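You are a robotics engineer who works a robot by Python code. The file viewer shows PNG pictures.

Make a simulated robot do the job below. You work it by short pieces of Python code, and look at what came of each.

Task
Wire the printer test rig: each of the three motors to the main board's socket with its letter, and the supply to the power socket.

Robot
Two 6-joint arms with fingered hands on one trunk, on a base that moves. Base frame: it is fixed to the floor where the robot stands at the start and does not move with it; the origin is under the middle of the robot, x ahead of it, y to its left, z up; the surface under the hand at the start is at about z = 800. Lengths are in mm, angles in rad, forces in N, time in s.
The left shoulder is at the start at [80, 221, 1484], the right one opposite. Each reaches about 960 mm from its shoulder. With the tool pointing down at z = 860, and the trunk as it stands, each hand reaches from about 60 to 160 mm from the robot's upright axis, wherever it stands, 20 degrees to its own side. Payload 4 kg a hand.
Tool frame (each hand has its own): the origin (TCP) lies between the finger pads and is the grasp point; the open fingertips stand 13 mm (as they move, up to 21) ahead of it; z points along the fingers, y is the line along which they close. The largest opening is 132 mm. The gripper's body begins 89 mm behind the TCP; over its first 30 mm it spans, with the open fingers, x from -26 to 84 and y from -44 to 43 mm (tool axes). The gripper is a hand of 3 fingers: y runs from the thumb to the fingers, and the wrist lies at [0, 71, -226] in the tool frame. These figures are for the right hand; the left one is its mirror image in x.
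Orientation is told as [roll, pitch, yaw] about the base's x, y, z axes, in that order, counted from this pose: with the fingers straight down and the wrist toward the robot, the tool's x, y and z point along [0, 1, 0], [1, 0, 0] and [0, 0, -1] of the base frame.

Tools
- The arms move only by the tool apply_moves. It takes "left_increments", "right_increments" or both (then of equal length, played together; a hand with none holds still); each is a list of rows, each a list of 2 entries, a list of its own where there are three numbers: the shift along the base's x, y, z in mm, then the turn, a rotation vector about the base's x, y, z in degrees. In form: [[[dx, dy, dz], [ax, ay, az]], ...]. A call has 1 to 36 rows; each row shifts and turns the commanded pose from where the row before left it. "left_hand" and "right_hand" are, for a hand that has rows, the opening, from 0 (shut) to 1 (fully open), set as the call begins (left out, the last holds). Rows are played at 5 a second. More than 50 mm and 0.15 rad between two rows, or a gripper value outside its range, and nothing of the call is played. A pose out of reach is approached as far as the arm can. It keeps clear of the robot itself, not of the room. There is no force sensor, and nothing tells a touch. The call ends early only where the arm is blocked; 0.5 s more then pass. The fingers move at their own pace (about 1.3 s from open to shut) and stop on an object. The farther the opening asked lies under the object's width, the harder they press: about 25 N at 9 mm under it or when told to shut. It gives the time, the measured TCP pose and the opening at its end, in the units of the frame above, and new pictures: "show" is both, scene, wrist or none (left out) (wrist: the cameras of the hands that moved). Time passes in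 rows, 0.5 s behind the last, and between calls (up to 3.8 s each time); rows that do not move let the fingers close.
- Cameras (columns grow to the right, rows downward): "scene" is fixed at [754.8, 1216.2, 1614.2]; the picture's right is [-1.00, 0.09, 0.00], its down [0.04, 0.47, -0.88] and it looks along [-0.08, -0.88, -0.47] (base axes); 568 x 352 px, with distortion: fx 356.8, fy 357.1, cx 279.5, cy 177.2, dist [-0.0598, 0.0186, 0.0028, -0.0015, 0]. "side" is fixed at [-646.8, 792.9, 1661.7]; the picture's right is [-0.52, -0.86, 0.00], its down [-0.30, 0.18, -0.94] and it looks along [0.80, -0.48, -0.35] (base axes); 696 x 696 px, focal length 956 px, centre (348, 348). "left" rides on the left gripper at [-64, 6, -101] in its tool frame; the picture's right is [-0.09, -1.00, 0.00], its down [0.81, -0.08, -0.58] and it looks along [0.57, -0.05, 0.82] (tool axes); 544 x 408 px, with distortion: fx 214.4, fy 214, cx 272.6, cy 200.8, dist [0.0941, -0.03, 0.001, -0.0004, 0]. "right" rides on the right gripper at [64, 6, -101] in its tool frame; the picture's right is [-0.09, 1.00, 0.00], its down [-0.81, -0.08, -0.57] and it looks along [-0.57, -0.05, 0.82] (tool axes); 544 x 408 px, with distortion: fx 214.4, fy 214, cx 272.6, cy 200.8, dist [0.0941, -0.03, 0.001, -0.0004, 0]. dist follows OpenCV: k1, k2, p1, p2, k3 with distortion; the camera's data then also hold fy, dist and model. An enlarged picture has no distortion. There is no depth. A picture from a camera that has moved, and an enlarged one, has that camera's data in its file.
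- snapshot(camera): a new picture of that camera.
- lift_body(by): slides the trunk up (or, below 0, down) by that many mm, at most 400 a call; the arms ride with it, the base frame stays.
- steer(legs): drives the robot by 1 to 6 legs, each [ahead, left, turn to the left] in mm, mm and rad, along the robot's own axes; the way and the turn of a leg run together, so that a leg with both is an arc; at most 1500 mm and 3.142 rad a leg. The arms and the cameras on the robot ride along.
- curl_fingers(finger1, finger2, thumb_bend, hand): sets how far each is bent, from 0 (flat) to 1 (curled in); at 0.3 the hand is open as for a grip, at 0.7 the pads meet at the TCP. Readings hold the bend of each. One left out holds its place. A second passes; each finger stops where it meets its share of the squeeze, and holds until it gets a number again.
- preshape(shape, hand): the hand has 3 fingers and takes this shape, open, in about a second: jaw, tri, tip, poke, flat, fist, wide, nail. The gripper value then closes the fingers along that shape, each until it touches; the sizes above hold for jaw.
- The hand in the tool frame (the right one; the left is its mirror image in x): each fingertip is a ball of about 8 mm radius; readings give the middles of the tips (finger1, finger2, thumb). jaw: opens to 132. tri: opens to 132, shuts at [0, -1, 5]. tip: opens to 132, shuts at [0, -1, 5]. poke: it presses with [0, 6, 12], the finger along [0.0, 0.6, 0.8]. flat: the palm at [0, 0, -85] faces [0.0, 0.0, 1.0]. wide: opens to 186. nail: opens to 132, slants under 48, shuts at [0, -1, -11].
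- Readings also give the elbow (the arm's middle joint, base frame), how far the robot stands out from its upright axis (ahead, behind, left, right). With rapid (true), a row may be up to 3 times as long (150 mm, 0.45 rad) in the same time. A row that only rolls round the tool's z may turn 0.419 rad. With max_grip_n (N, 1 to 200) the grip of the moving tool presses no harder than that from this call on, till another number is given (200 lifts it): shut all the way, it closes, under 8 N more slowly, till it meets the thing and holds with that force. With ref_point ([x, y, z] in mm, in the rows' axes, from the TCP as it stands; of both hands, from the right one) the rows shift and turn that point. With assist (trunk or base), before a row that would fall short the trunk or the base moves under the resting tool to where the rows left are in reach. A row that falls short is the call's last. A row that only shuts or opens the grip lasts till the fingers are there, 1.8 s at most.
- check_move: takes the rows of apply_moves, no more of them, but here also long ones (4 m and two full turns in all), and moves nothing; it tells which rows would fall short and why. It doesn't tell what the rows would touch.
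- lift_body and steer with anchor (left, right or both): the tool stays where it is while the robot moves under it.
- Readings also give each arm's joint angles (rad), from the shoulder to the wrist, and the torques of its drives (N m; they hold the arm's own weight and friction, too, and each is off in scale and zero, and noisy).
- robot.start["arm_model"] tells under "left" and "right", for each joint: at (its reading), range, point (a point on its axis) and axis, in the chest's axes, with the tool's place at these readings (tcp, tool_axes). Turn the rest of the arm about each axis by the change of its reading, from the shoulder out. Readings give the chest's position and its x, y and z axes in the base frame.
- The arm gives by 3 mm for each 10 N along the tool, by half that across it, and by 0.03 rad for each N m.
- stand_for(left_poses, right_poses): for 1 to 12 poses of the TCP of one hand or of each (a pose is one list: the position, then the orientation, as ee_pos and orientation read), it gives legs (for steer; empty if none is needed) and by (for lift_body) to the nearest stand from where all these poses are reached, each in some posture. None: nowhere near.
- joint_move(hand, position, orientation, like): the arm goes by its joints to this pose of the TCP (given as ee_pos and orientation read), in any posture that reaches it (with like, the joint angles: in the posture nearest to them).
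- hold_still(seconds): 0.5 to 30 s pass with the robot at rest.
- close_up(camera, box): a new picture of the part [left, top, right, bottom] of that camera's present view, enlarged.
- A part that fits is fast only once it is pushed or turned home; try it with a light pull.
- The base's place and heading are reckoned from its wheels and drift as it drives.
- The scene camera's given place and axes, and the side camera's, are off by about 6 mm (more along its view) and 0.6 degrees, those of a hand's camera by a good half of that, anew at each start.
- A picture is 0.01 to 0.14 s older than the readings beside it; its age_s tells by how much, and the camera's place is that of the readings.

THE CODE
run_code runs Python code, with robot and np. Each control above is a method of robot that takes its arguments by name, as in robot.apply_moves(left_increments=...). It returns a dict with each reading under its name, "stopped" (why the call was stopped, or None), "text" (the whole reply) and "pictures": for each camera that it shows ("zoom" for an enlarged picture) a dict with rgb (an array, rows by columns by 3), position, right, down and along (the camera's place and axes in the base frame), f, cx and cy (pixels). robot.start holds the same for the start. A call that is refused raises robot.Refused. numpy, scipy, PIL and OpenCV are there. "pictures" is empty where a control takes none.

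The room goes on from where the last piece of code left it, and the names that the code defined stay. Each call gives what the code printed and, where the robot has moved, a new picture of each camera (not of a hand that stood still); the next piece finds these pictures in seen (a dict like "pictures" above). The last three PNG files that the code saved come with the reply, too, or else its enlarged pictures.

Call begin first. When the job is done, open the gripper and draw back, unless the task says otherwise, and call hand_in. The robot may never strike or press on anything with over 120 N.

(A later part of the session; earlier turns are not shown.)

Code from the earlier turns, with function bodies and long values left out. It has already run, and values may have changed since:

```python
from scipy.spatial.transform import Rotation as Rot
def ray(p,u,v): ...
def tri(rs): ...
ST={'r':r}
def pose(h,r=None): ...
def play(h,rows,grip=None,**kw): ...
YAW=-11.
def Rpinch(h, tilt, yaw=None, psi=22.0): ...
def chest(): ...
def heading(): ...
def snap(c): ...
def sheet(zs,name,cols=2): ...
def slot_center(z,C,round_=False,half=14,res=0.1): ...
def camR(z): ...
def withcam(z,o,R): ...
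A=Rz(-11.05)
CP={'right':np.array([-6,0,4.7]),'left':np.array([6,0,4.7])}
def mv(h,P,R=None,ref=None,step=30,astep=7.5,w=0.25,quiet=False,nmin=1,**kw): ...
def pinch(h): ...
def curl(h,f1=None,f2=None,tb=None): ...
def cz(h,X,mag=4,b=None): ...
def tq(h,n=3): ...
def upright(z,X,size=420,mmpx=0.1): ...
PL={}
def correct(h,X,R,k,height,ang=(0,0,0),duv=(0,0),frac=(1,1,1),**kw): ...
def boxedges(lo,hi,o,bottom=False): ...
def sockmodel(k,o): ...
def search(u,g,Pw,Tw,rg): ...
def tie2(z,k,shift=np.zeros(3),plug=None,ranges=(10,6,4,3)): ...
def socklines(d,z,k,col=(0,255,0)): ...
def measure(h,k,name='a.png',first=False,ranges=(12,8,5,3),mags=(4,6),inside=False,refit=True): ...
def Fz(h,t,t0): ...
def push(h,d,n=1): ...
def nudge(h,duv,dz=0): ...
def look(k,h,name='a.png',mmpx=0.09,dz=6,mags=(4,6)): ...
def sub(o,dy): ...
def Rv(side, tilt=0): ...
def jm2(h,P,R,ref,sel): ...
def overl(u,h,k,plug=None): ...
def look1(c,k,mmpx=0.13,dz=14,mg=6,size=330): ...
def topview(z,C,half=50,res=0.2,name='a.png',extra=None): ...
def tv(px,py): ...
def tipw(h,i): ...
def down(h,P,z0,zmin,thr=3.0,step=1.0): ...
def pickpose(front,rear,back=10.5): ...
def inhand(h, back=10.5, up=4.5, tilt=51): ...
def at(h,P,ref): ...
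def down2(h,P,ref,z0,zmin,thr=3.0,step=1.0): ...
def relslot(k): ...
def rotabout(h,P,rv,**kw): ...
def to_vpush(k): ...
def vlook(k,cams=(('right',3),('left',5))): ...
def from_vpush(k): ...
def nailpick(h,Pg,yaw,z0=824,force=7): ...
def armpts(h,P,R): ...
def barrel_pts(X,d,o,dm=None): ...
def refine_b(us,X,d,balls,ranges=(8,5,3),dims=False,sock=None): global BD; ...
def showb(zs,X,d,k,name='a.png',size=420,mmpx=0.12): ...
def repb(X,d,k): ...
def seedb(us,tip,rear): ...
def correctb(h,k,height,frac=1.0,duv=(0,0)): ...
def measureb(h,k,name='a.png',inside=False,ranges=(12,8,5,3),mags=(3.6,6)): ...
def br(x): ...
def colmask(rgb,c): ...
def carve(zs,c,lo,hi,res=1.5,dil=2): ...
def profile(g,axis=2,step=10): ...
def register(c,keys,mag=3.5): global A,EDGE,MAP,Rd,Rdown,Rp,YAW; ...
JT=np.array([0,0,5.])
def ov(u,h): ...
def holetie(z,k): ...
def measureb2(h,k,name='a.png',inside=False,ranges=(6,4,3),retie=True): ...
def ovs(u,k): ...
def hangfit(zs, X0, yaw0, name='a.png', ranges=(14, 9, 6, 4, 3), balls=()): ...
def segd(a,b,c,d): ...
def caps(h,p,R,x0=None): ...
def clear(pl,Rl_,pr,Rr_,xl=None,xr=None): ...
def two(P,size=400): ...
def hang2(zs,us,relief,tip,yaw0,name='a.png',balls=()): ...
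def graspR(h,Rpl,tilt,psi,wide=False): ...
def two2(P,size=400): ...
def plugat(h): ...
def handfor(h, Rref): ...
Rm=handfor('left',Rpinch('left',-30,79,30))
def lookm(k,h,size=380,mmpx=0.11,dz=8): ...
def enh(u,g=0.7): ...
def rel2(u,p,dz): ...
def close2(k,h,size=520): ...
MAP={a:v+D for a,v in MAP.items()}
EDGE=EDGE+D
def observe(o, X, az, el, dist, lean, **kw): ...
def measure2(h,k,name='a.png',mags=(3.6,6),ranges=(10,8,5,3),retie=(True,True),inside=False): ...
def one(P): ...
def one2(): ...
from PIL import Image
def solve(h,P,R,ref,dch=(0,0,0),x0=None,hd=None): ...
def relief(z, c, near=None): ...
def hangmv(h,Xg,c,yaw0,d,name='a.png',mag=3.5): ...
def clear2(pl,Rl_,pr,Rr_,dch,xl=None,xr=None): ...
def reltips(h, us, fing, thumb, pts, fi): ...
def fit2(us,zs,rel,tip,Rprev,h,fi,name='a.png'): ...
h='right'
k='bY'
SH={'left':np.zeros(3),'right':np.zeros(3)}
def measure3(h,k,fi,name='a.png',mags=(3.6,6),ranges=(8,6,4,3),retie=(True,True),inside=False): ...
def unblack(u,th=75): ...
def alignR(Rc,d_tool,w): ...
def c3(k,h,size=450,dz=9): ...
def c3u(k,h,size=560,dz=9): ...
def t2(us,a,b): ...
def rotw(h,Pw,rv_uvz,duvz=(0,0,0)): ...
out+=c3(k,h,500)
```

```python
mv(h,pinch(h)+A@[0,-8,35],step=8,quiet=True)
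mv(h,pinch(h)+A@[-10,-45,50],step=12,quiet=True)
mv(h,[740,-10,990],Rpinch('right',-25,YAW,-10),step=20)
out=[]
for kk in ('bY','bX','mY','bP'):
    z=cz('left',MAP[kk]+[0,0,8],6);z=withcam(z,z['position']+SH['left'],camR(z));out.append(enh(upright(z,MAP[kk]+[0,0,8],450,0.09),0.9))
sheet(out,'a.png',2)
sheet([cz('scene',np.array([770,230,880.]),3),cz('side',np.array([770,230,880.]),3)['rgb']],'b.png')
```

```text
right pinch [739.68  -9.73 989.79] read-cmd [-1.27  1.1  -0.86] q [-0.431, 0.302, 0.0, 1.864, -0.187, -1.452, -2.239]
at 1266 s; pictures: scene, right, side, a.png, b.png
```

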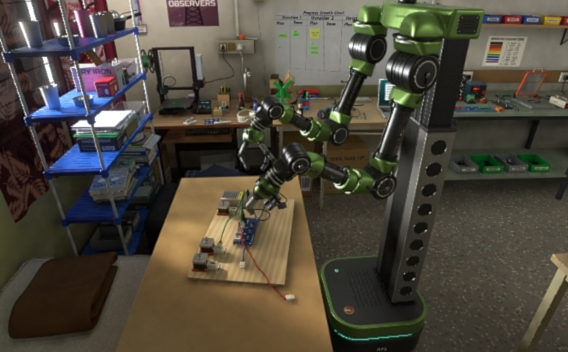

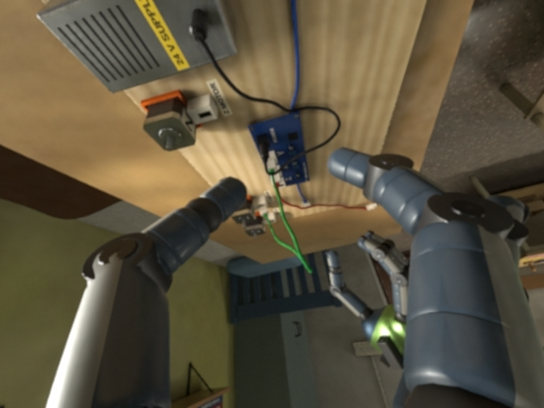

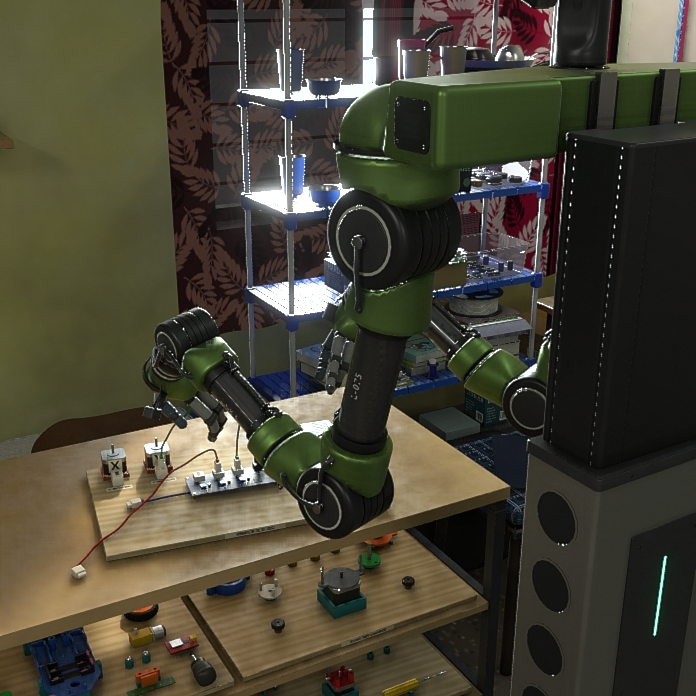

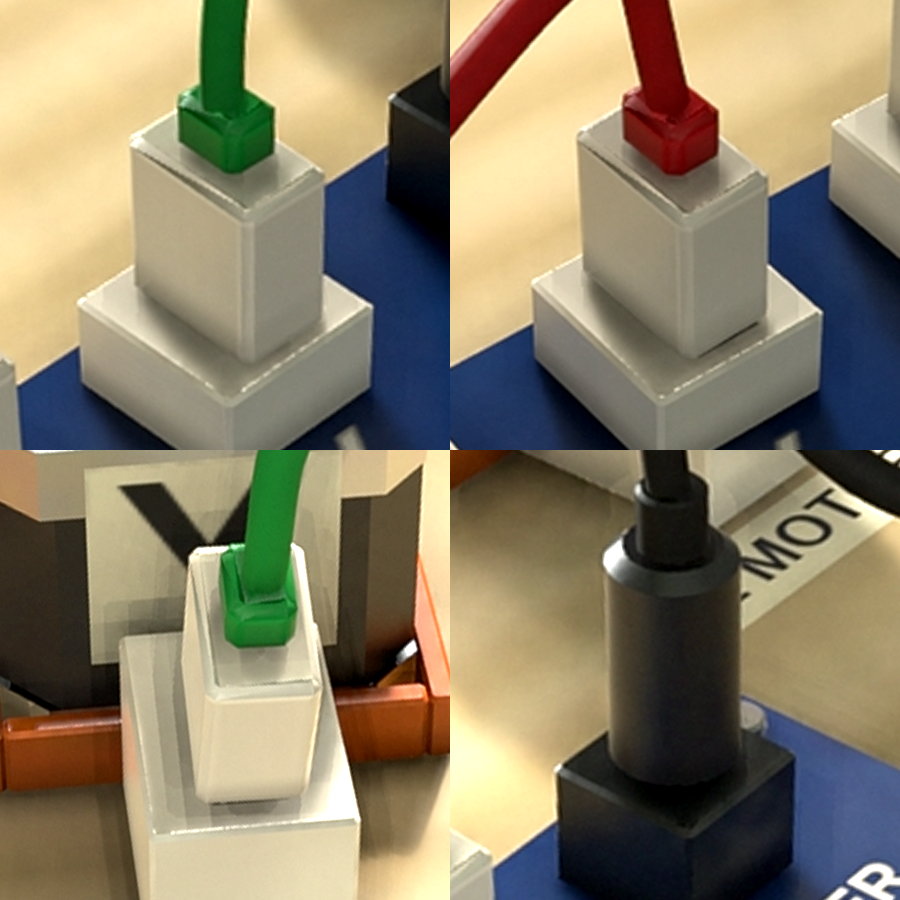

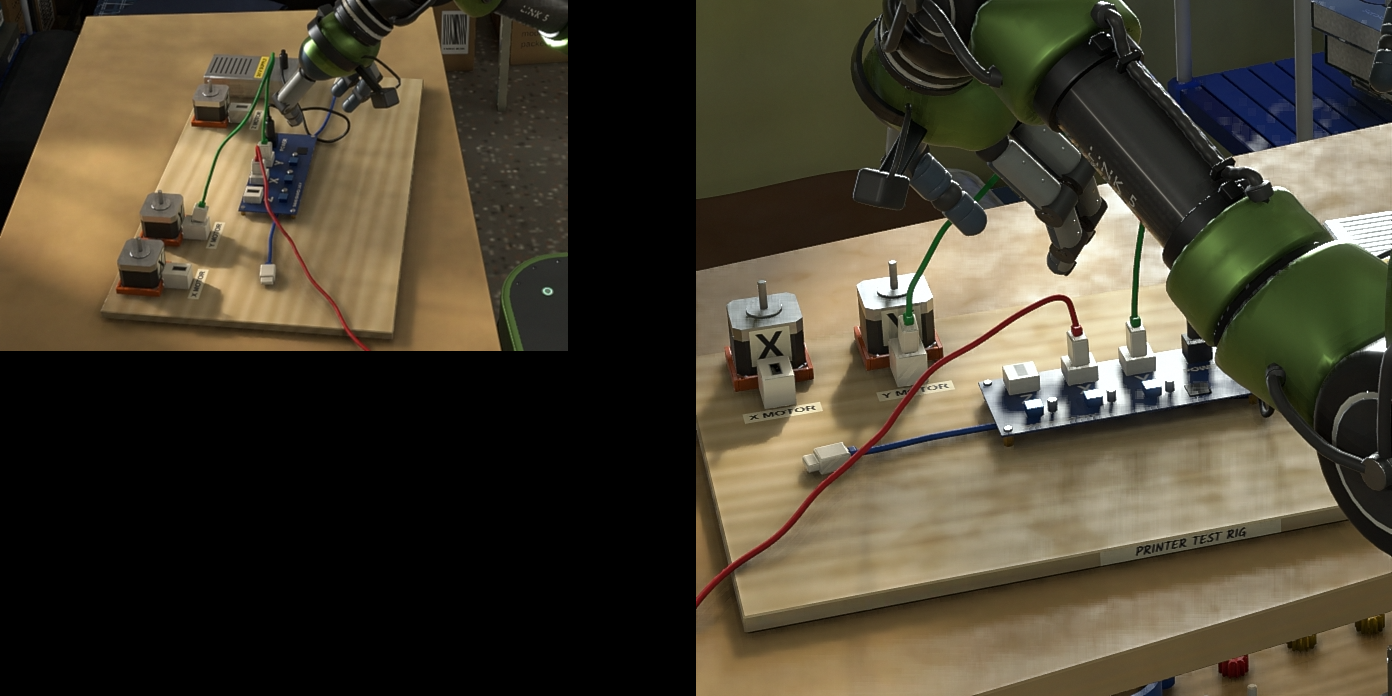

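```python
Rq=Rpinch('left',10,70,0);zz=[]
for P in ([700,330,990],[720,450,990]):
    print(solve('left',P,Rq,JT))
mv('left',[690,320,1000],Rq,ref=JT,step=20,grip=0.9);zz.append(cz('left',np.array([700,380,830.]),1.25))
mv('left',[720,450,990],Rq,ref=JT,step=25);zz.append(cz('left',np.array([700,380,830.]),1.25))
zz.append(cz('scene',np.array([700,380,830.]),3.5));sheet(zz,'a.png',3)
g=carve(zz[:2],'red',(590,200,798),(830,520,900),1.5,1);profile(g,1,15)
```

```text
[ 0.16  0.36  1.79 -0.71 -1.84 -2.44]
[ 0.38  0.49  1.6  -0.61 -1.66 -2.55]
left pinch [695.53 318.08 999.05] read-cmd [-0.32  0.5  -0.82] q [0.14, 0.342, 0.0, 1.873, -0.723, -1.887, -2.461]
left pinch [725.8  448.01 989.15] read-cmd [ 0.78  0.2  -0.42] q [0.38, 0.476, 0.0, 1.627, -0.611, -1.676, -2.555]
[816.5 239.  817.5] [0. 0. 0.] 1
[810.5 251.  829.5] [3.  4.  5.5] 21
[800.  264.5 846. ] [3.1 4.  5.3] 128
[792.5 278.  856.5] [3.1 4.2 6.5] 333
[785.  293.  853.5] [2.9 4.4 7.3] 358
[776. 308. 846.] [3.2 4.2 6.7] 414
[767. 323. 840.] [3.  4.3 7.6] 479
[759.5 338.  835.5] [2.9 4.4 8.2] 510
[753.5 353.  829.5] [2.9 4.2 7.9] 482
[746.  368.  826.5] [3.  4.3 7. ] 435
[737. 383. 822.] [3.8 4.2 6. ] 421
[726.5 398.  819. ] [3.3 4.4 6.9] 446
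[719.  413.  817.5] [2.6 4.2 8.6] 522
[714.5 428.  814.5] [2.9 4.3 8.7] 649
[707.  441.5 811.5] [3.8 4.3 7.4] 605
[695.  456.5 810. ] [4.6 4.3 6.1] 553
[683.  471.5 808.5] [4.  4.3 5.9] 506
[671.  486.5 807. ] [3.1 3.7 7.1] 603
[668.  495.5 801. ] [1.2 0.  2. ] 11
at 1270 s; pictures: scene, left, side, a.png
```

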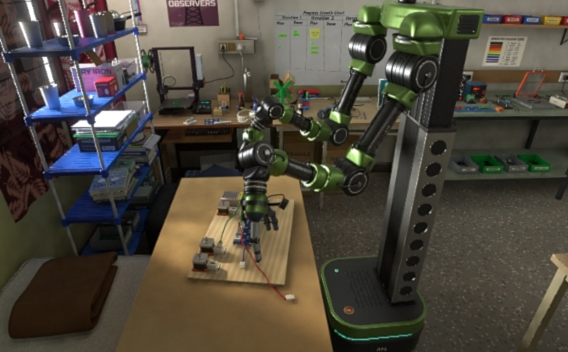

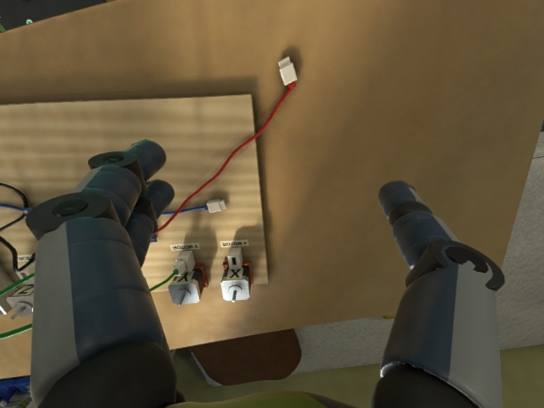

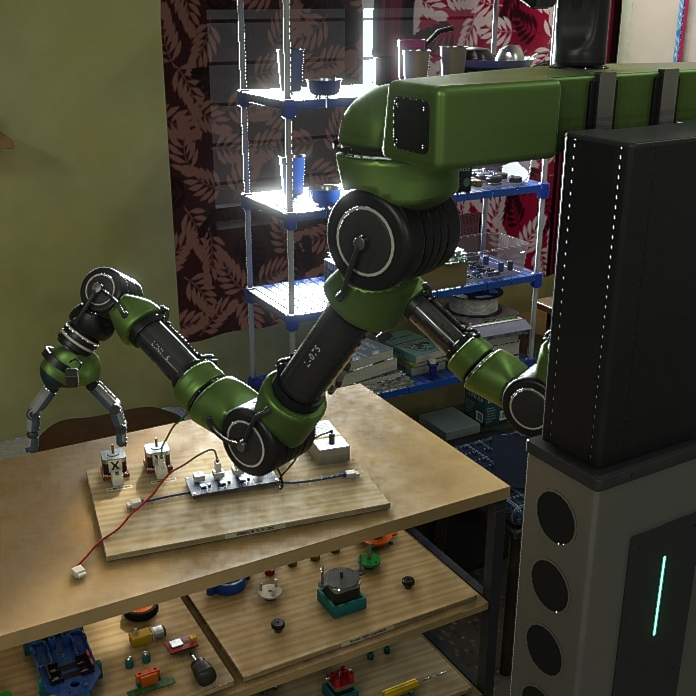

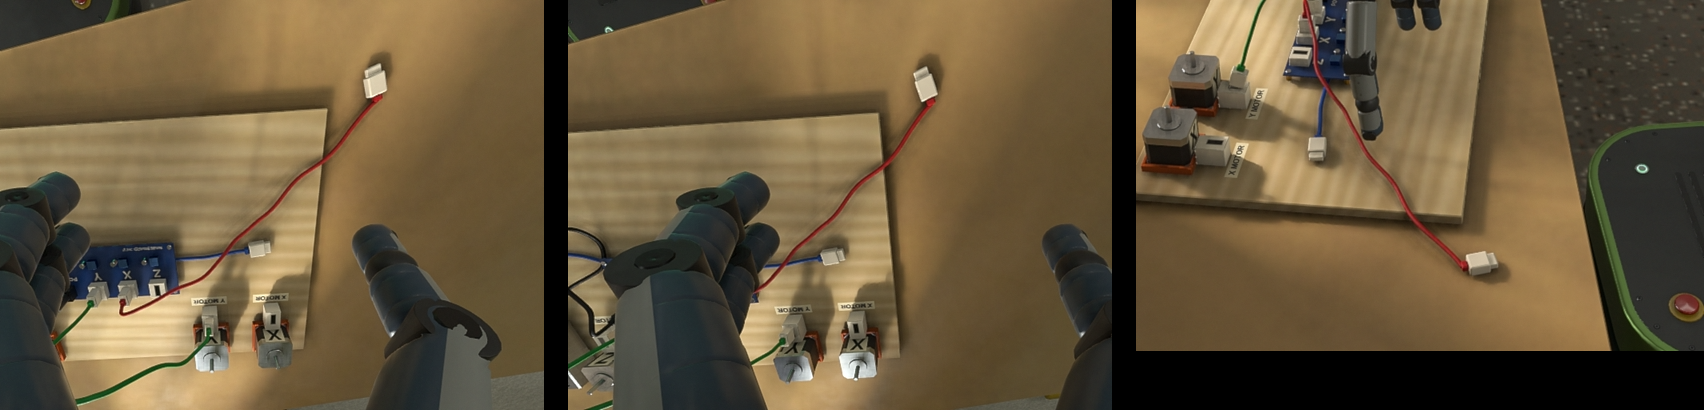

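```python
print(Rm,Rot.from_matrix(Rm@Rpinch('left',-30,79,30).T).as_rotvec(degrees=True))
f=lambda x:None if x is None else x.round(2).tolist()
xr0=np.array([-.9,.5,1.3,-.1,-1.2,-2.6]);xl0=np.array([0,.4,1.5,-.7,-1.4,-1.6])
for dch in ((0,0,-100),(0,100,-100),(0,100,0),(20,180,-100),(20,180,-50),(20,180,0),(40,260,-50)):
    print(dch)
    print(' pick',f(solve('right',[750,360,822],Rpinch('right',0,26,0),JT,dch,xr0)),'lift',f(solve('right',[785,315,1005],Rpinch('right',-10,10,0),JT,dch,xr0)))
    print(' ins',f(solve('left',MAP['mX']+[0,0,12],Rpinch('left',-30,79,30),CP['left'],dch,xl0)))
    Rr_=Rpinch('right',-10,10,0)
    print(' ',[(yw_,clear2(np.array([770,365,880])-Rpinch('left',-30,yw_,30)@CP['left'],Rpinch('left',-30,yw_,30),np.array([785,315,1005])-Rr_@JT,Rr_,dch,xl0,xr0)[0][0]) for yw_ in (40,79,105,130)])
```

```text
[[ 0.51 -0.69  0.51]
 [-0.7  -0.68 -0.22]
 [ 0.5  -0.25 -0.83]] [-2.87 -2.97 -9.18]
(0, 0, -100)
 pick None lift [-0.84, 1.27, 0.43, -0.33, -1.07, -2.36]
 ins [0.28, 0.35, 1.52, -0.27, -0.86, -2.32]
  [(40, 'n'), (79, (33, 'palm', 'fing')), (105, (6, 'palm', 'fing')), (130, (-22, 'palm', 'fing'))]
(0, 100, -100)
 pick [-0.84, 0.93, 0.61, -0.31, -0.9, -2.65] lift [-0.73, 0.93, 1.13, -0.23, -1.38, -2.57]
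 ins [0.08, 0.3, 1.59, -0.46, -0.95, -2.11]
  [(40, 'n'), (79, (33, 'palm', 'fing')), (105, (6, 'palm', 'fing')), (130, (-22, 'palm', 'fing'))]
(0, 100, 0)
 pick None lift [-0.73, 0.84, 1.01, -0.24, -1.18, -2.51]
 ins [0.08, 0.28, 1.33, -0.59, -0.71, -1.91]
  [(40, 'n'), (79, (33, 'palm', 'fing')), (105, (6, 'palm', 'fing')), (130, (-22, 'palm', 'fing'))]
(20, 180, -100)
 pick [-0.78, 0.62, 1.17, -0.22, -1.13, -2.8] lift [-0.65, 0.76, 1.48, -0.17, -1.54, -2.67]
 ins [-0.09, 0.25, 1.66, -0.6, -1.05, -1.96]
  [(40, (56, 'palm', 'tip')), (79, (33, 'palm', 'fing')), (105, (6, 'palm', 'fing')), (130, (-22, 'palm', 'fing'))]
(20, 180, -50)
 pick [-0.78, 0.62, 1.03, -0.24, -0.99, -2.77] lift [-0.65, 0.69, 1.44, -0.17, -1.44, -2.65]
 ins [-0.09, 0.23, 1.55, -0.65, -0.94, -1.86]
  [(40, 'n'), (79, (33, 'palm', 'fing')), (105, (6, 'palm', 'fing')), (130, (-22, 'palm', 'fing'))]
(20, 180, 0)
 pick [-0.78, 0.64, 0.85, -0.27, -0.84, -2.71] lift [-0.65, 0.63, 1.39, -0.18, -1.33, -2.63]
 ins [-0.09, 0.23, 1.41, -0.73, -0.83, -1.74]
  [(40, 'n'), (79, (33, 'palm', 'fing')), (105, (6, 'palm', 'fing')), (130, (-22, 'palm', 'fing'))]
(40, 260, -50)
 pick [-0.69, 0.4, 1.38, -0.16, -1.11, -2.89] lift [-0.55, 0.54, 1.71, -0.11, -1.55, -2.75]
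 ins [-0.26, 0.22, 1.57, -0.77, -1.06, -1.71]
  [(40, (56, 'palm', 'tip')), (79, (33, 'palm', 'fing')), (105, (6, 'palm', 'fing')), (130, (-22, 'palm', 'fing'))]
at 1270 s; pictures: none, as the robot has not moved
```

```python
r=robot.preshape(shape='jaw',hand='right');ST['r']=r
mv('right',[640,-10,1080],Rpinch('right',-10,-5,0),ref=JT,step=25)
mv('left',[700,400,1080],Rpinch('left',-10,70,0),ref=JT,step=25)
r=robot.steer(legs=[[0,180,0]]);ST['r']=r;print(r['stopped'],r['text'][:600])
r=robot.lift_body(by=-100);ST['r']=r;CMD={q:pose(q) for q in ('left','right')};print(chest(),heading(),CMD['left'][0],CMD['right'][0])
```

```text
right pinch [ 639.43  -15.72 1079.62] read-cmd [-0.22  0.86  1.48] q [-0.606, 0.328, 0.0, 2.196, -0.321, -1.845, -2.594]
left pinch [ 705.33  397.95 1081.28] read-cmd [-0.68 -0.2  -0.22] q [0.412, 0.4, 0.0, 2.075, -0.403, -1.834, -2.494]
None time_s: 1276.5
left_ee_pos: [698.7, 574.7, 1084.2]
left_orientation: [0.172, 0.002, -1.923]
left_opening: 117.9
left_shape: jaw
left_bend: [0.34, 0.34, 0.34]
left_fingertips: [[-11.9, 66.7, 5.7], [12.0, 66.4, 4.2], [-0.4, -68.4, 3.5]]
left_joint angles: [0.41, 0.398, 0.0, 2.077, -0.407, -1.834, -2.496]
left_joint torques: [-0.42, 14.13, -1.53, 2.85, 0.01, 0.56, -0.3]
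left_elbow: [411.8, 428.4, 1062.0]
right_ee_pos: [639.9, 165.6, 1086.2]
right_orientation: [-0.174, 0.003, 3.055]
right_opening: 130.8
right_shape: jaw
right_bend: [0.3, 0.3, 0.31]
right_fingertips: [[11.5, 74.0, 5.0], [-12.3, 74.
[ 167.   136.7 1295.3] -0.6875493541569879 [697.7 576.6 985.5] [638.1 165.2 984.1]
at 1278 s; pictures: scene, right, left, side
```

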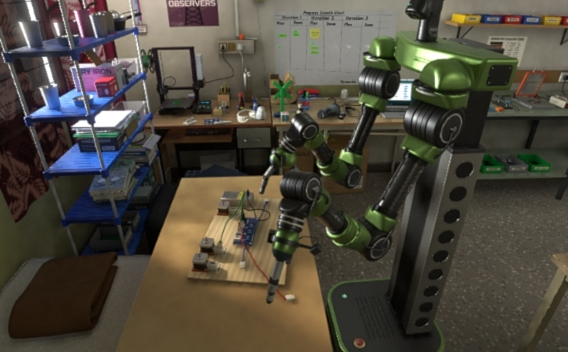

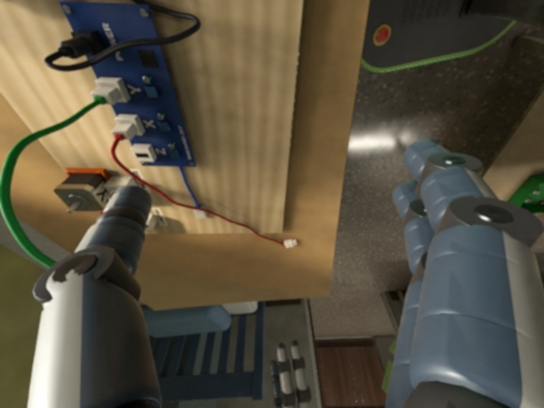

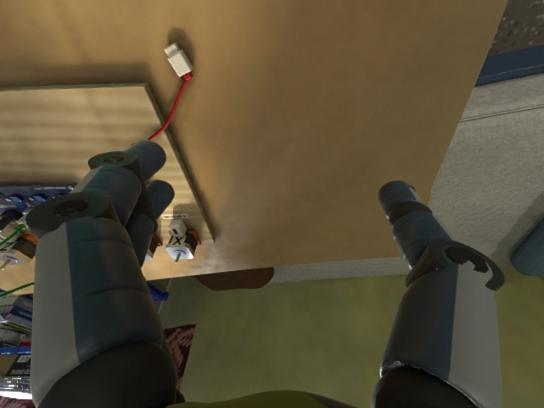

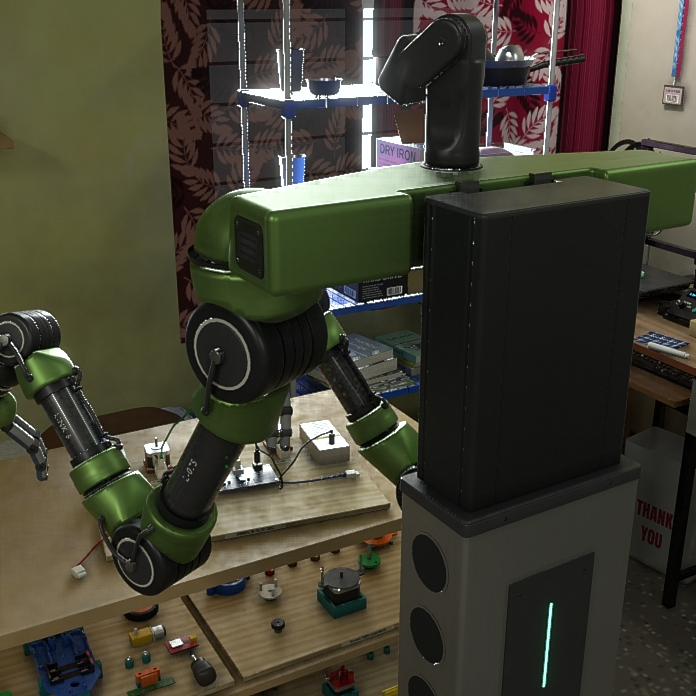

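```python
Rq=Rpinch('right',0,10,0);print(solve('right',[700,260,960],Rq,JT))
mv('right',[690,250,965],Rq,ref=JT,step=25,grip=0.25)
old=MAP['bZ'].copy()
b=snap('right')
for kk in ('bZ','mX'):
    z=cz('right',MAP[kk],4,b);Xs,s=slot_center(z,MAP[kk],False,half=24);print(kk,s,Xs-MAP[kk])
z1=cz('right',np.array([750,360,828.]),1.3);sheet([z1],'a.png',1)
```

```text
[-0.72  0.55  1.72 -0.33 -1.65 -2.74]
right pinch [691.59 244.34 965.75] read-cmd [2.2 1.  1.8] q [-0.716, 0.529, 0.0, 1.801, -0.335, -1.698, -2.765]
bZ 0.9896084666252136 [ 3.21 -5.17  0.  ]
mX 0.9848699569702148 [ 3.35 -6.01  0.  ]
at 1280 s; pictures: scene, right, side, a.png
```

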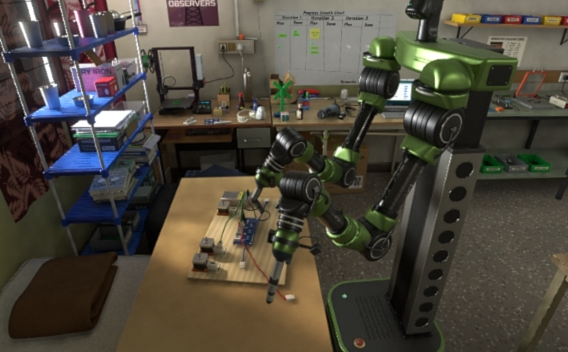

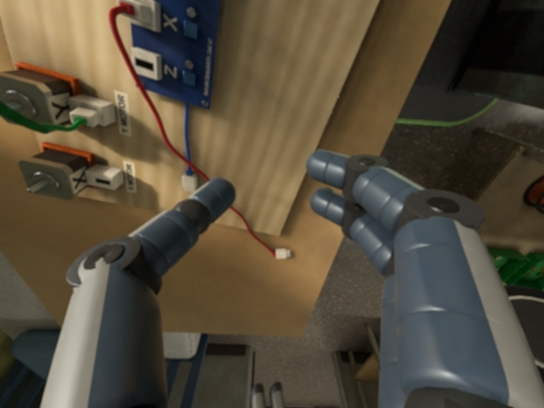

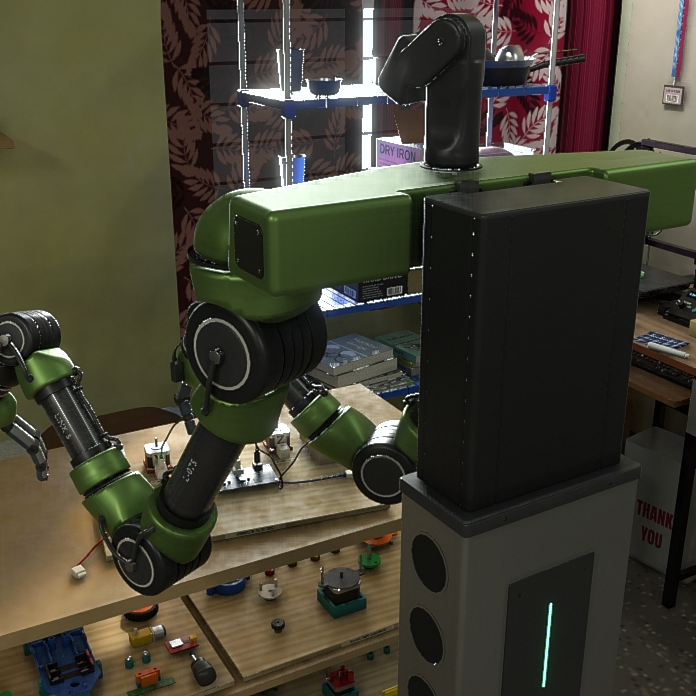

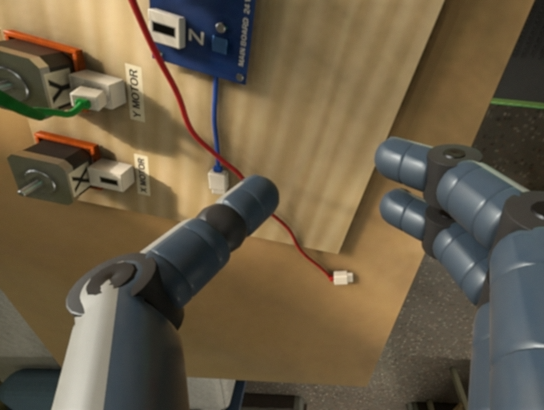

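```python
dM=np.array([3.3,-5.6,0]);MAP={kk:v+dM for kk,v in MAP.items()};EDGE=EDGE+dM
Rq=Rpinch('right',0,26,0);zz=[];Xc=np.array([752,356,828.])
print(solve('right',[735,330,890],Rq,JT))
for P in ([733,335,885],[763,349,885]):
    mv('right',P,Rq,ref=JT,step=20,grip=0.5,quiet=True);robot.hold_still(seconds=0.5);zz.append(cz('right',Xc,1.6))
g=carve(zz,'red',(700,280,805),(800,430,870),0.8,0);profile(g,1,10);sheet(zz,'a.png')
```

```text
[-0.74  0.63  1.36 -0.18 -1.32 -2.88]
[743.2 285.6 837. ] [26.   3.  18.9] 117095
[749.6 294.8 837.4] [28.9  2.8 18.9] 123000
[749.6 304.8 837.4] [28.9  3.  18.9] 133250
[749.6 314.8 837.4] [28.9  2.8 18.9] 123000
[749.6 324.8 837.4] [28.9  3.  18.9] 133250
[749.6 334.8 837.4] [28.9  2.8 18.9] 123000
[749.6 344.8 837.4] [28.9  3.  18.9] 133250
[749.6 354.8 837.4] [28.9  2.8 18.9] 123000
[749.6 364.8 837.4] [28.9  3.  18.9] 133250
[749.6 374.8 837.4] [28.9  2.8 18.9] 123000
[749.6 384.8 837.4] [28.9  3.  18.9] 133250
[749.6 394.8 837.4] [28.9  2.8 18.9] 123000
[749.6 404.8 837.4] [28.9  3.  18.9] 133250
[749.6 414.8 837.4] [28.9  2.8 18.9] 123000
[749.6 424.8 837.4] [28.9  3.  18.9] 133250
at 1284 s; pictures: scene, right, side, a.png
```

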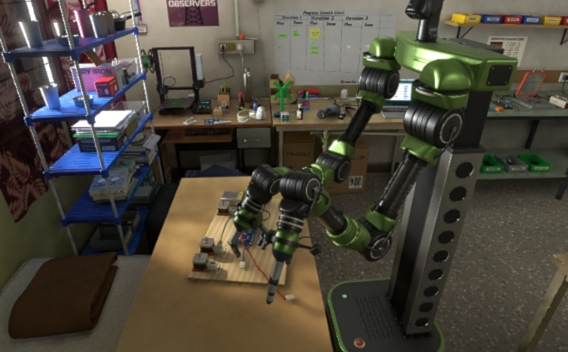

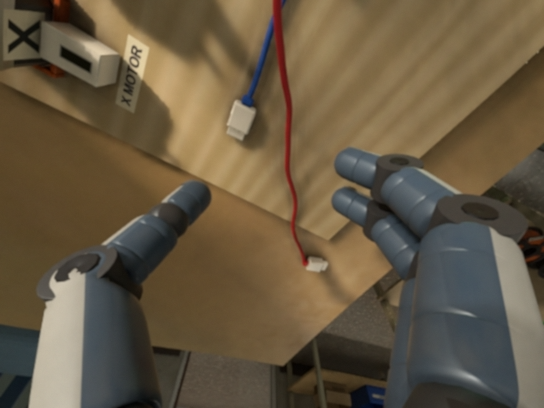

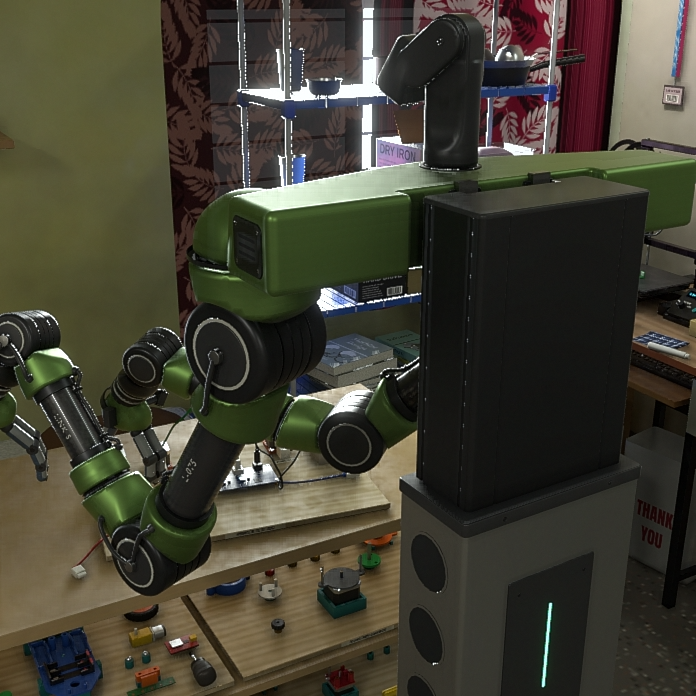

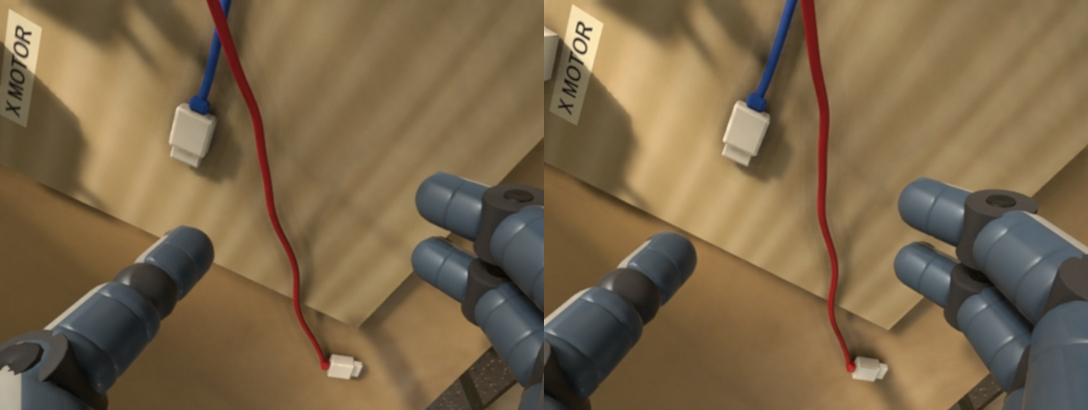

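```python
g=carve(zz,'red',(700,280,805),(800,430,870),0.8,1);profile(g,1,10)
print(tri([ray(zz[0],200,105),ray(zz[1],757-544,102)]),tri([ray(zz[0],326,364),ray(zz[1],851-544,368)]))
Image.fromarray(zz[0]['rgb']).save('a.png')
```

```text
[784.8 287.2 848.2] [1.6 1.5 7.5] 1014
[780.  294.4 845. ] [2.2 2.8 8. ] 1977
[773.6 304.8 841. ] [2.6 3.  7.7] 2084
[766.4 314.4 837. ] [2.  2.8 7.7] 1811
[762.4 324.8 833. ] [1.5 3.  8. ] 1946
[758.4 334.4 829.8] [1.7 2.7 8.2] 1966
[754.4 344.8 826.6] [1.7 3.  8.3] 2088
[750.4 355.2 824.2] [1.6 2.8 8.3] 1925
[745.6 364.8 821.8] [2.5 3.  7.9] 2279
[738.4 374.4 819.4] [3.  2.8 7.6] 2159
[730.4 384.8 817. ] [2.9 3.  7.1] 2216
[724.  394.4 815.4] [2.1 2.8 6.8] 1883
[720.  404.8 814.6] [1.7 3.  6.9] 1850
[716.8 414.4 814.6] [1.6 2.8 6.6] 1713
[712.8 424.8 813. ] [2.  3.  6.1] 1857
(array([792.75, 325.28, 814.7 ]), [0.08, 0.08]) (array([663.  , 494.51, 796.89]), [0.39, 0.39])
at 1284 s; pictures: a.png
```

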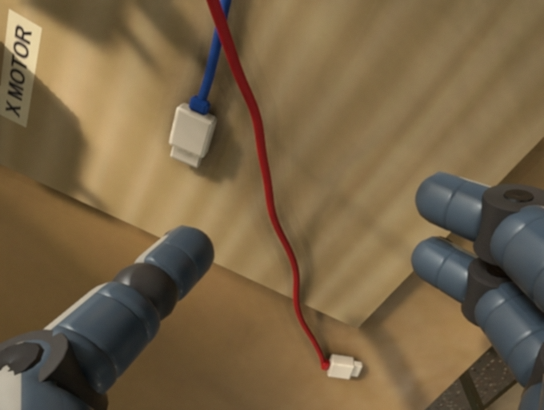

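```python
Rq=Rpinch('right',0,22,0)
mv('right',[755,343,860],Rq,ref=JT,step=15,grip=0.14)
mv('right',[755,343,824],Rq,ref=JT,step=8)
z1=cz('right',np.array([755,343,828.]),2.2)
play('right',[[[0,0,0],[0,0,0]]],grip=0.0,max_grip_n=4);r=robot.hold_still(seconds=0.8);ST['r']=r;print(r['right_fingertips'])
z2=cz('right',np.array([755,343,828.]),2.2)
mv('right',[755,343,850],Rq,ref=JT,step=6)
z3=cz('right',np.array([755,343,850.]),2.2);sheet([z1,z2,z3],'a.png',3)
```

```text
right pinch [757.18 337.32 860.52] read-cmd [-0.3 -0.5  0.9] q [-0.742, 0.661, 0.0, 1.225, -0.234, -1.22, -2.791]
right pinch [757.35 337.27 824.42] read-cmd [ 0.4 -0.7  0.5] q [-0.742, 0.646, 0.0, 1.147, -0.243, -1.131, -2.768]
[[12.7, 2.3, 6.0], [-11.9, 4.8, 6.4], [0.1, -6.7, 4.9]]
right pinch [757.35 337.64 850.45] read-cmd [0.4 0.8 0.6] q [-0.742, 0.658, 0.0, 1.199, -0.236, -1.194, -2.784]
at 1291 s; pictures: scene, right, side, a.png
```

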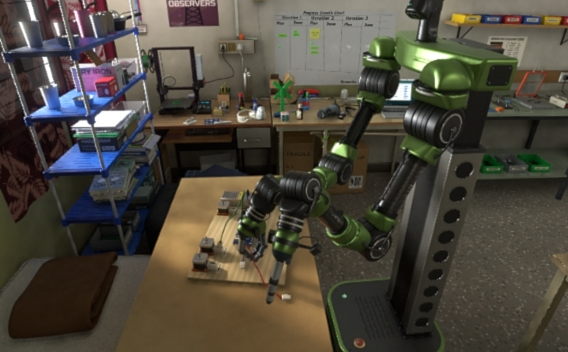

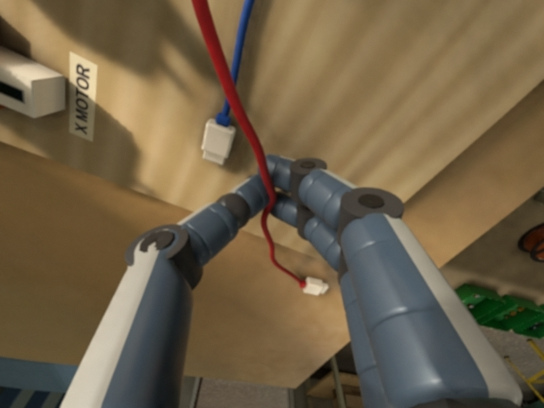

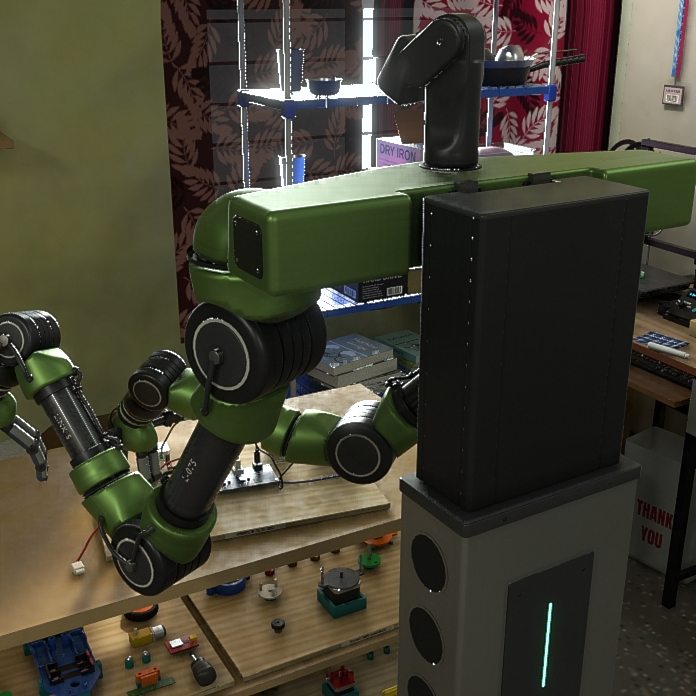

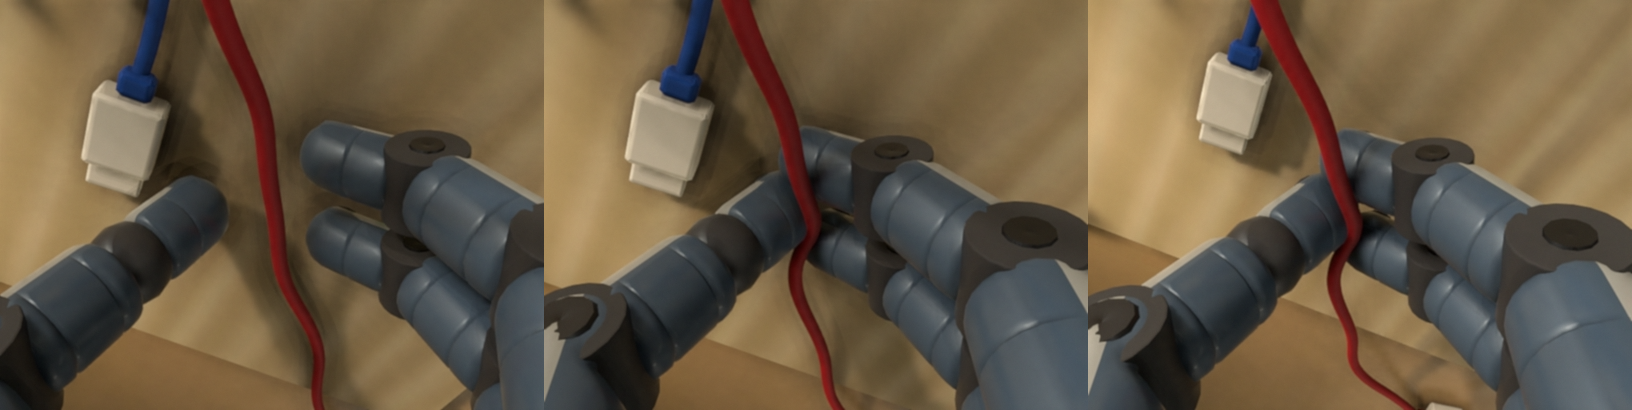

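```python
h='right'
curl(h,0.697,0.697,0.703);robot.hold_still(seconds=1)
PL['t0']=tq(h,2);print(ST['r']['right_fingertips'])
def force(h): return A.T@Fz(h,tq(h,2),PL['t0'])
out=[]
for P in ([751,356,860],[746,370,866],[741,384,870]):
    mv(h,P,Rq,ref=JT,step=5,quiet=True);print(P,force(h));out.append(cz('right',np.array(P,float),1.6))
out.append(cz('scene',np.array([760,320,850.]),4));sheet(out,'a.png',2)
```

```text
right tips [[12.5, 7.1, 6.6], [-12.7, 9.5, 6.9], [-0.5, -10.4, 4.5]] [0.7, 0.68, 0.69]
[[12.5, 7.1, 6.6], [-12.7, 9.5, 6.9], [-0.5, -10.4, 4.5]]
[751, 356, 860] [-0.01  0.48 -1.21]
[746, 370, 866] [-0.34 -0.06 -0.12]
[741, 384, 870] [ 0.04  0.13 -0.63]
at 1301 s; pictures: scene, right, side, a.png
```

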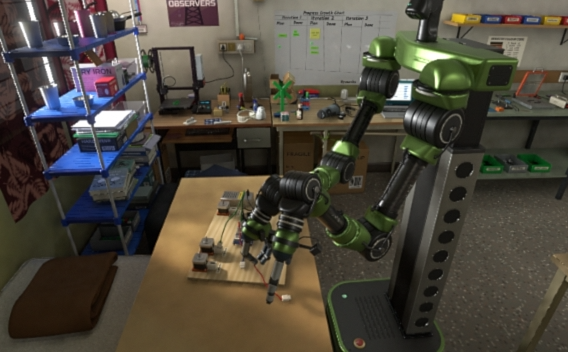

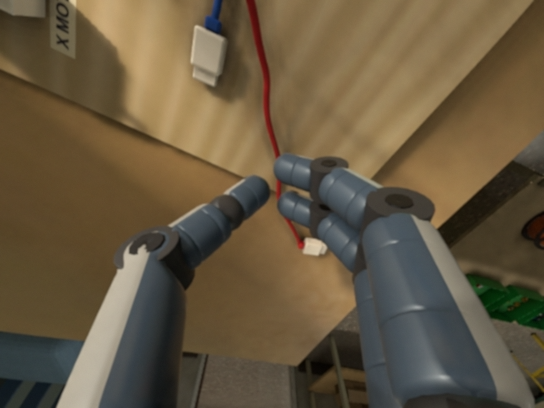

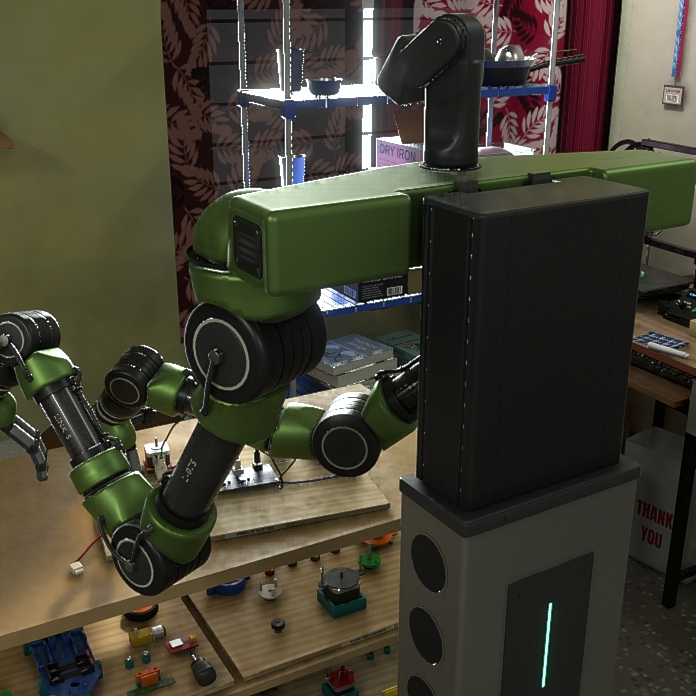

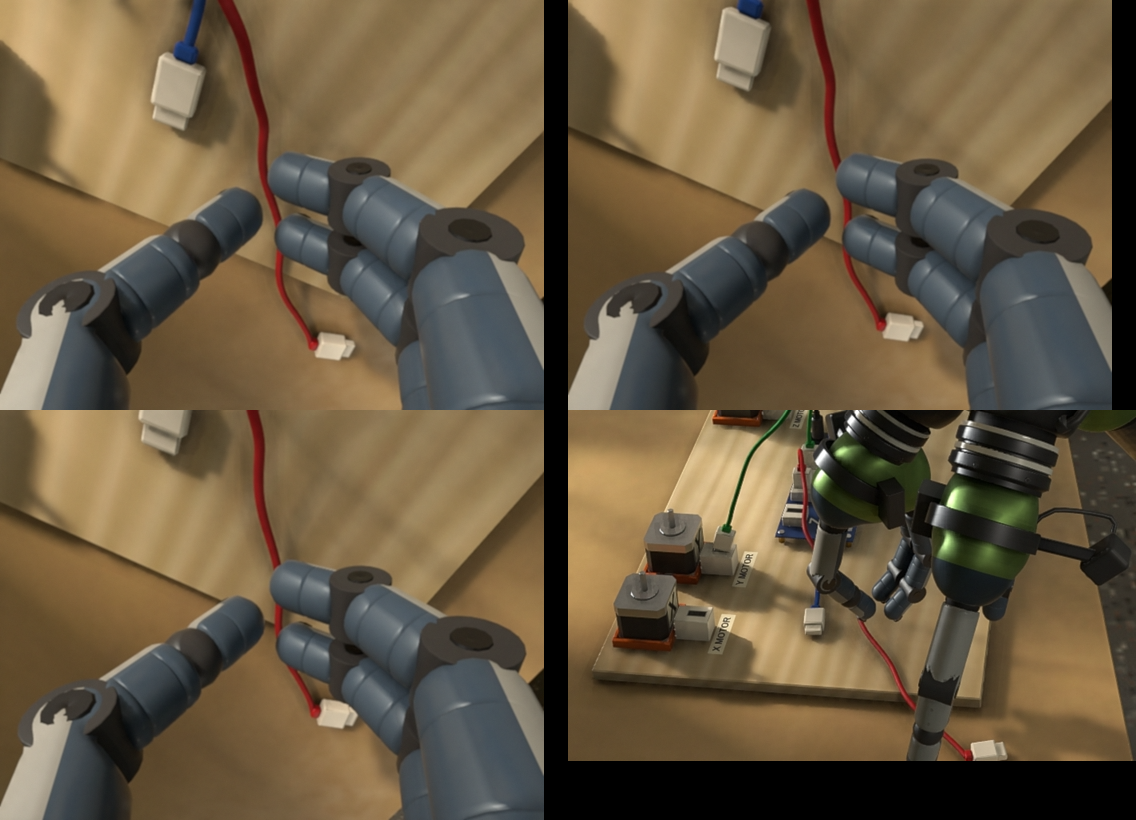

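```python
Rq=Rpinch('right',0,27,0);zz=[];Xc=np.array([765,320,836.])
for P in ([745,305,885],[776,320,885]):
    mv('right',P,Rq,ref=JT,step=20,grip=0.4,max_grip_n=200,quiet=True);robot.hold_still(seconds=0.5);zz.append(cz('right',Xc,1.4))
g=carve(zz,'red',(700,270,805),(810,430,875),0.8,1);profile(g,1,10);sheet(zz,'a.png')
```

```text
[797.6 274.8 864.2] [1.7 3.  5.7] 1226
[792.  285.2 860.2] [2.4 2.7 6.2] 1445
[786.4 295.6 853.8] [2.8 3.  6.6] 1849
[778.4 304.4 847.4] [3.2 2.8 6.8] 1911
[771.2 314.8 842.6] [2.4 3.  6.9] 1739
[766.4 325.2 839.4] [2.2 2.8 6.8] 1579
[760.8 334.8 835.4] [1.9 3.  7.4] 1869
[757.6 344.4 833. ] [1.3 2.8 7.9] 1691
[754.4 354.8 830.6] [1.7 3.  7.5] 1783
[749.6 365.2 828.2] [2.5 2.8 7.6] 1879
[743.2 374.8 826.6] [2.7 3.  8.4] 2231
[737.6 385.2 825.8] [2.  2.8 9. ] 2206
[734.4 394.8 824.2] [1.7 3.  9.1] 2503
[730.4 405.2 823.4] [1.6 2.8 9. ] 2369
[727.2 414.8 822.6] [2.  3.  8.7] 2550
[723.2 425.2 821. ] [3.4 2.8 8.4] 2443
at 1304 s; pictures: scene, right, side, a.png
```

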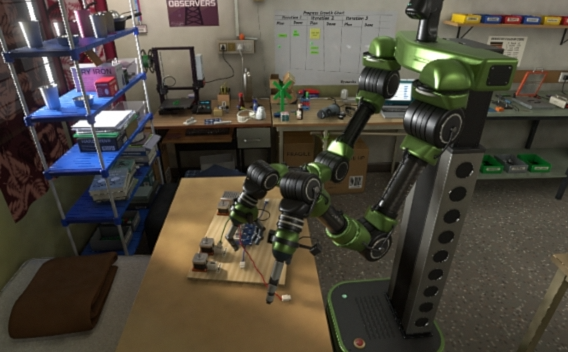

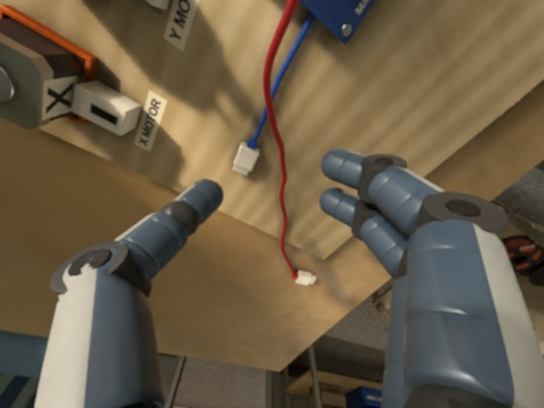

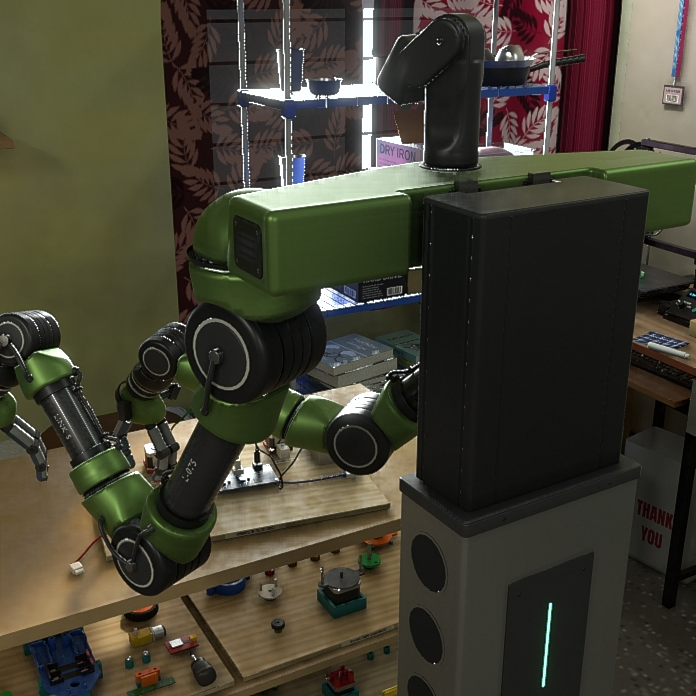

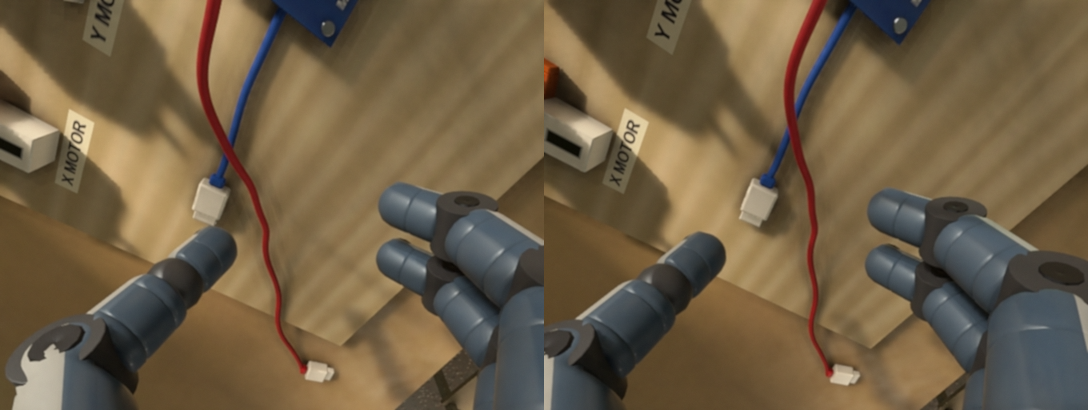

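```python
mv('right',[767,323,865],Rq,ref=JT,step=15,grip=0.13)
mv('right',[767,323,825],Rq,ref=JT,step=8)
play('right',[[[0,0,0],[0,0,0]]],grip=0.0,max_grip_n=4);r=robot.hold_still(seconds=0.8);ST['r']=r;print(r['right_fingertips'])
out=[cz('right',np.array([767,323,835.]),2)]
PL['t0']=tq(h,2)
for P in ([763,332,838],[757,346,843],[752,360,846]):
    mv(h,P,Rpinch('right',0,24,0),ref=JT,step=5,quiet=True);F=force(h);print(P,F);out.append(cz('right',np.array(P,float),1.4))
    if abs(F[1])>2.5: break
sheet(out,'a.png',2)
```

```text
right pinch [769.82 317.8  865.12] read-cmd [ 0.4  0.6 -0.7] q [-0.695, 0.651, 0.0, 1.257, -0.147, -1.22, -2.925]
  resync right [1.4 0.3 5.3] [ 0.36 -0.59 -0.21]
right pinch [771.15 317.97 830.59] read-cmd [1.4 0.3 5.3] q [-0.695, 0.63, 0.0, 1.189, -0.154, -1.122, -2.909]
[[12.2, 5.2, 5.7], [-11.4, 7.3, 6.4], [0.1, -6.0, 3.8]]
  resync right [-1.4 -0.2 -4.5] [-0.31  0.68  0.38]
[763, 332, 838] [ 1.53  0.55 -3.04]
[757, 346, 843] [ 1.72 -0.06 -3.54]
[752, 360, 846] [ 3.27 -3.28 -3.13]
at 1317 s; pictures: scene, right, side, a.png
```

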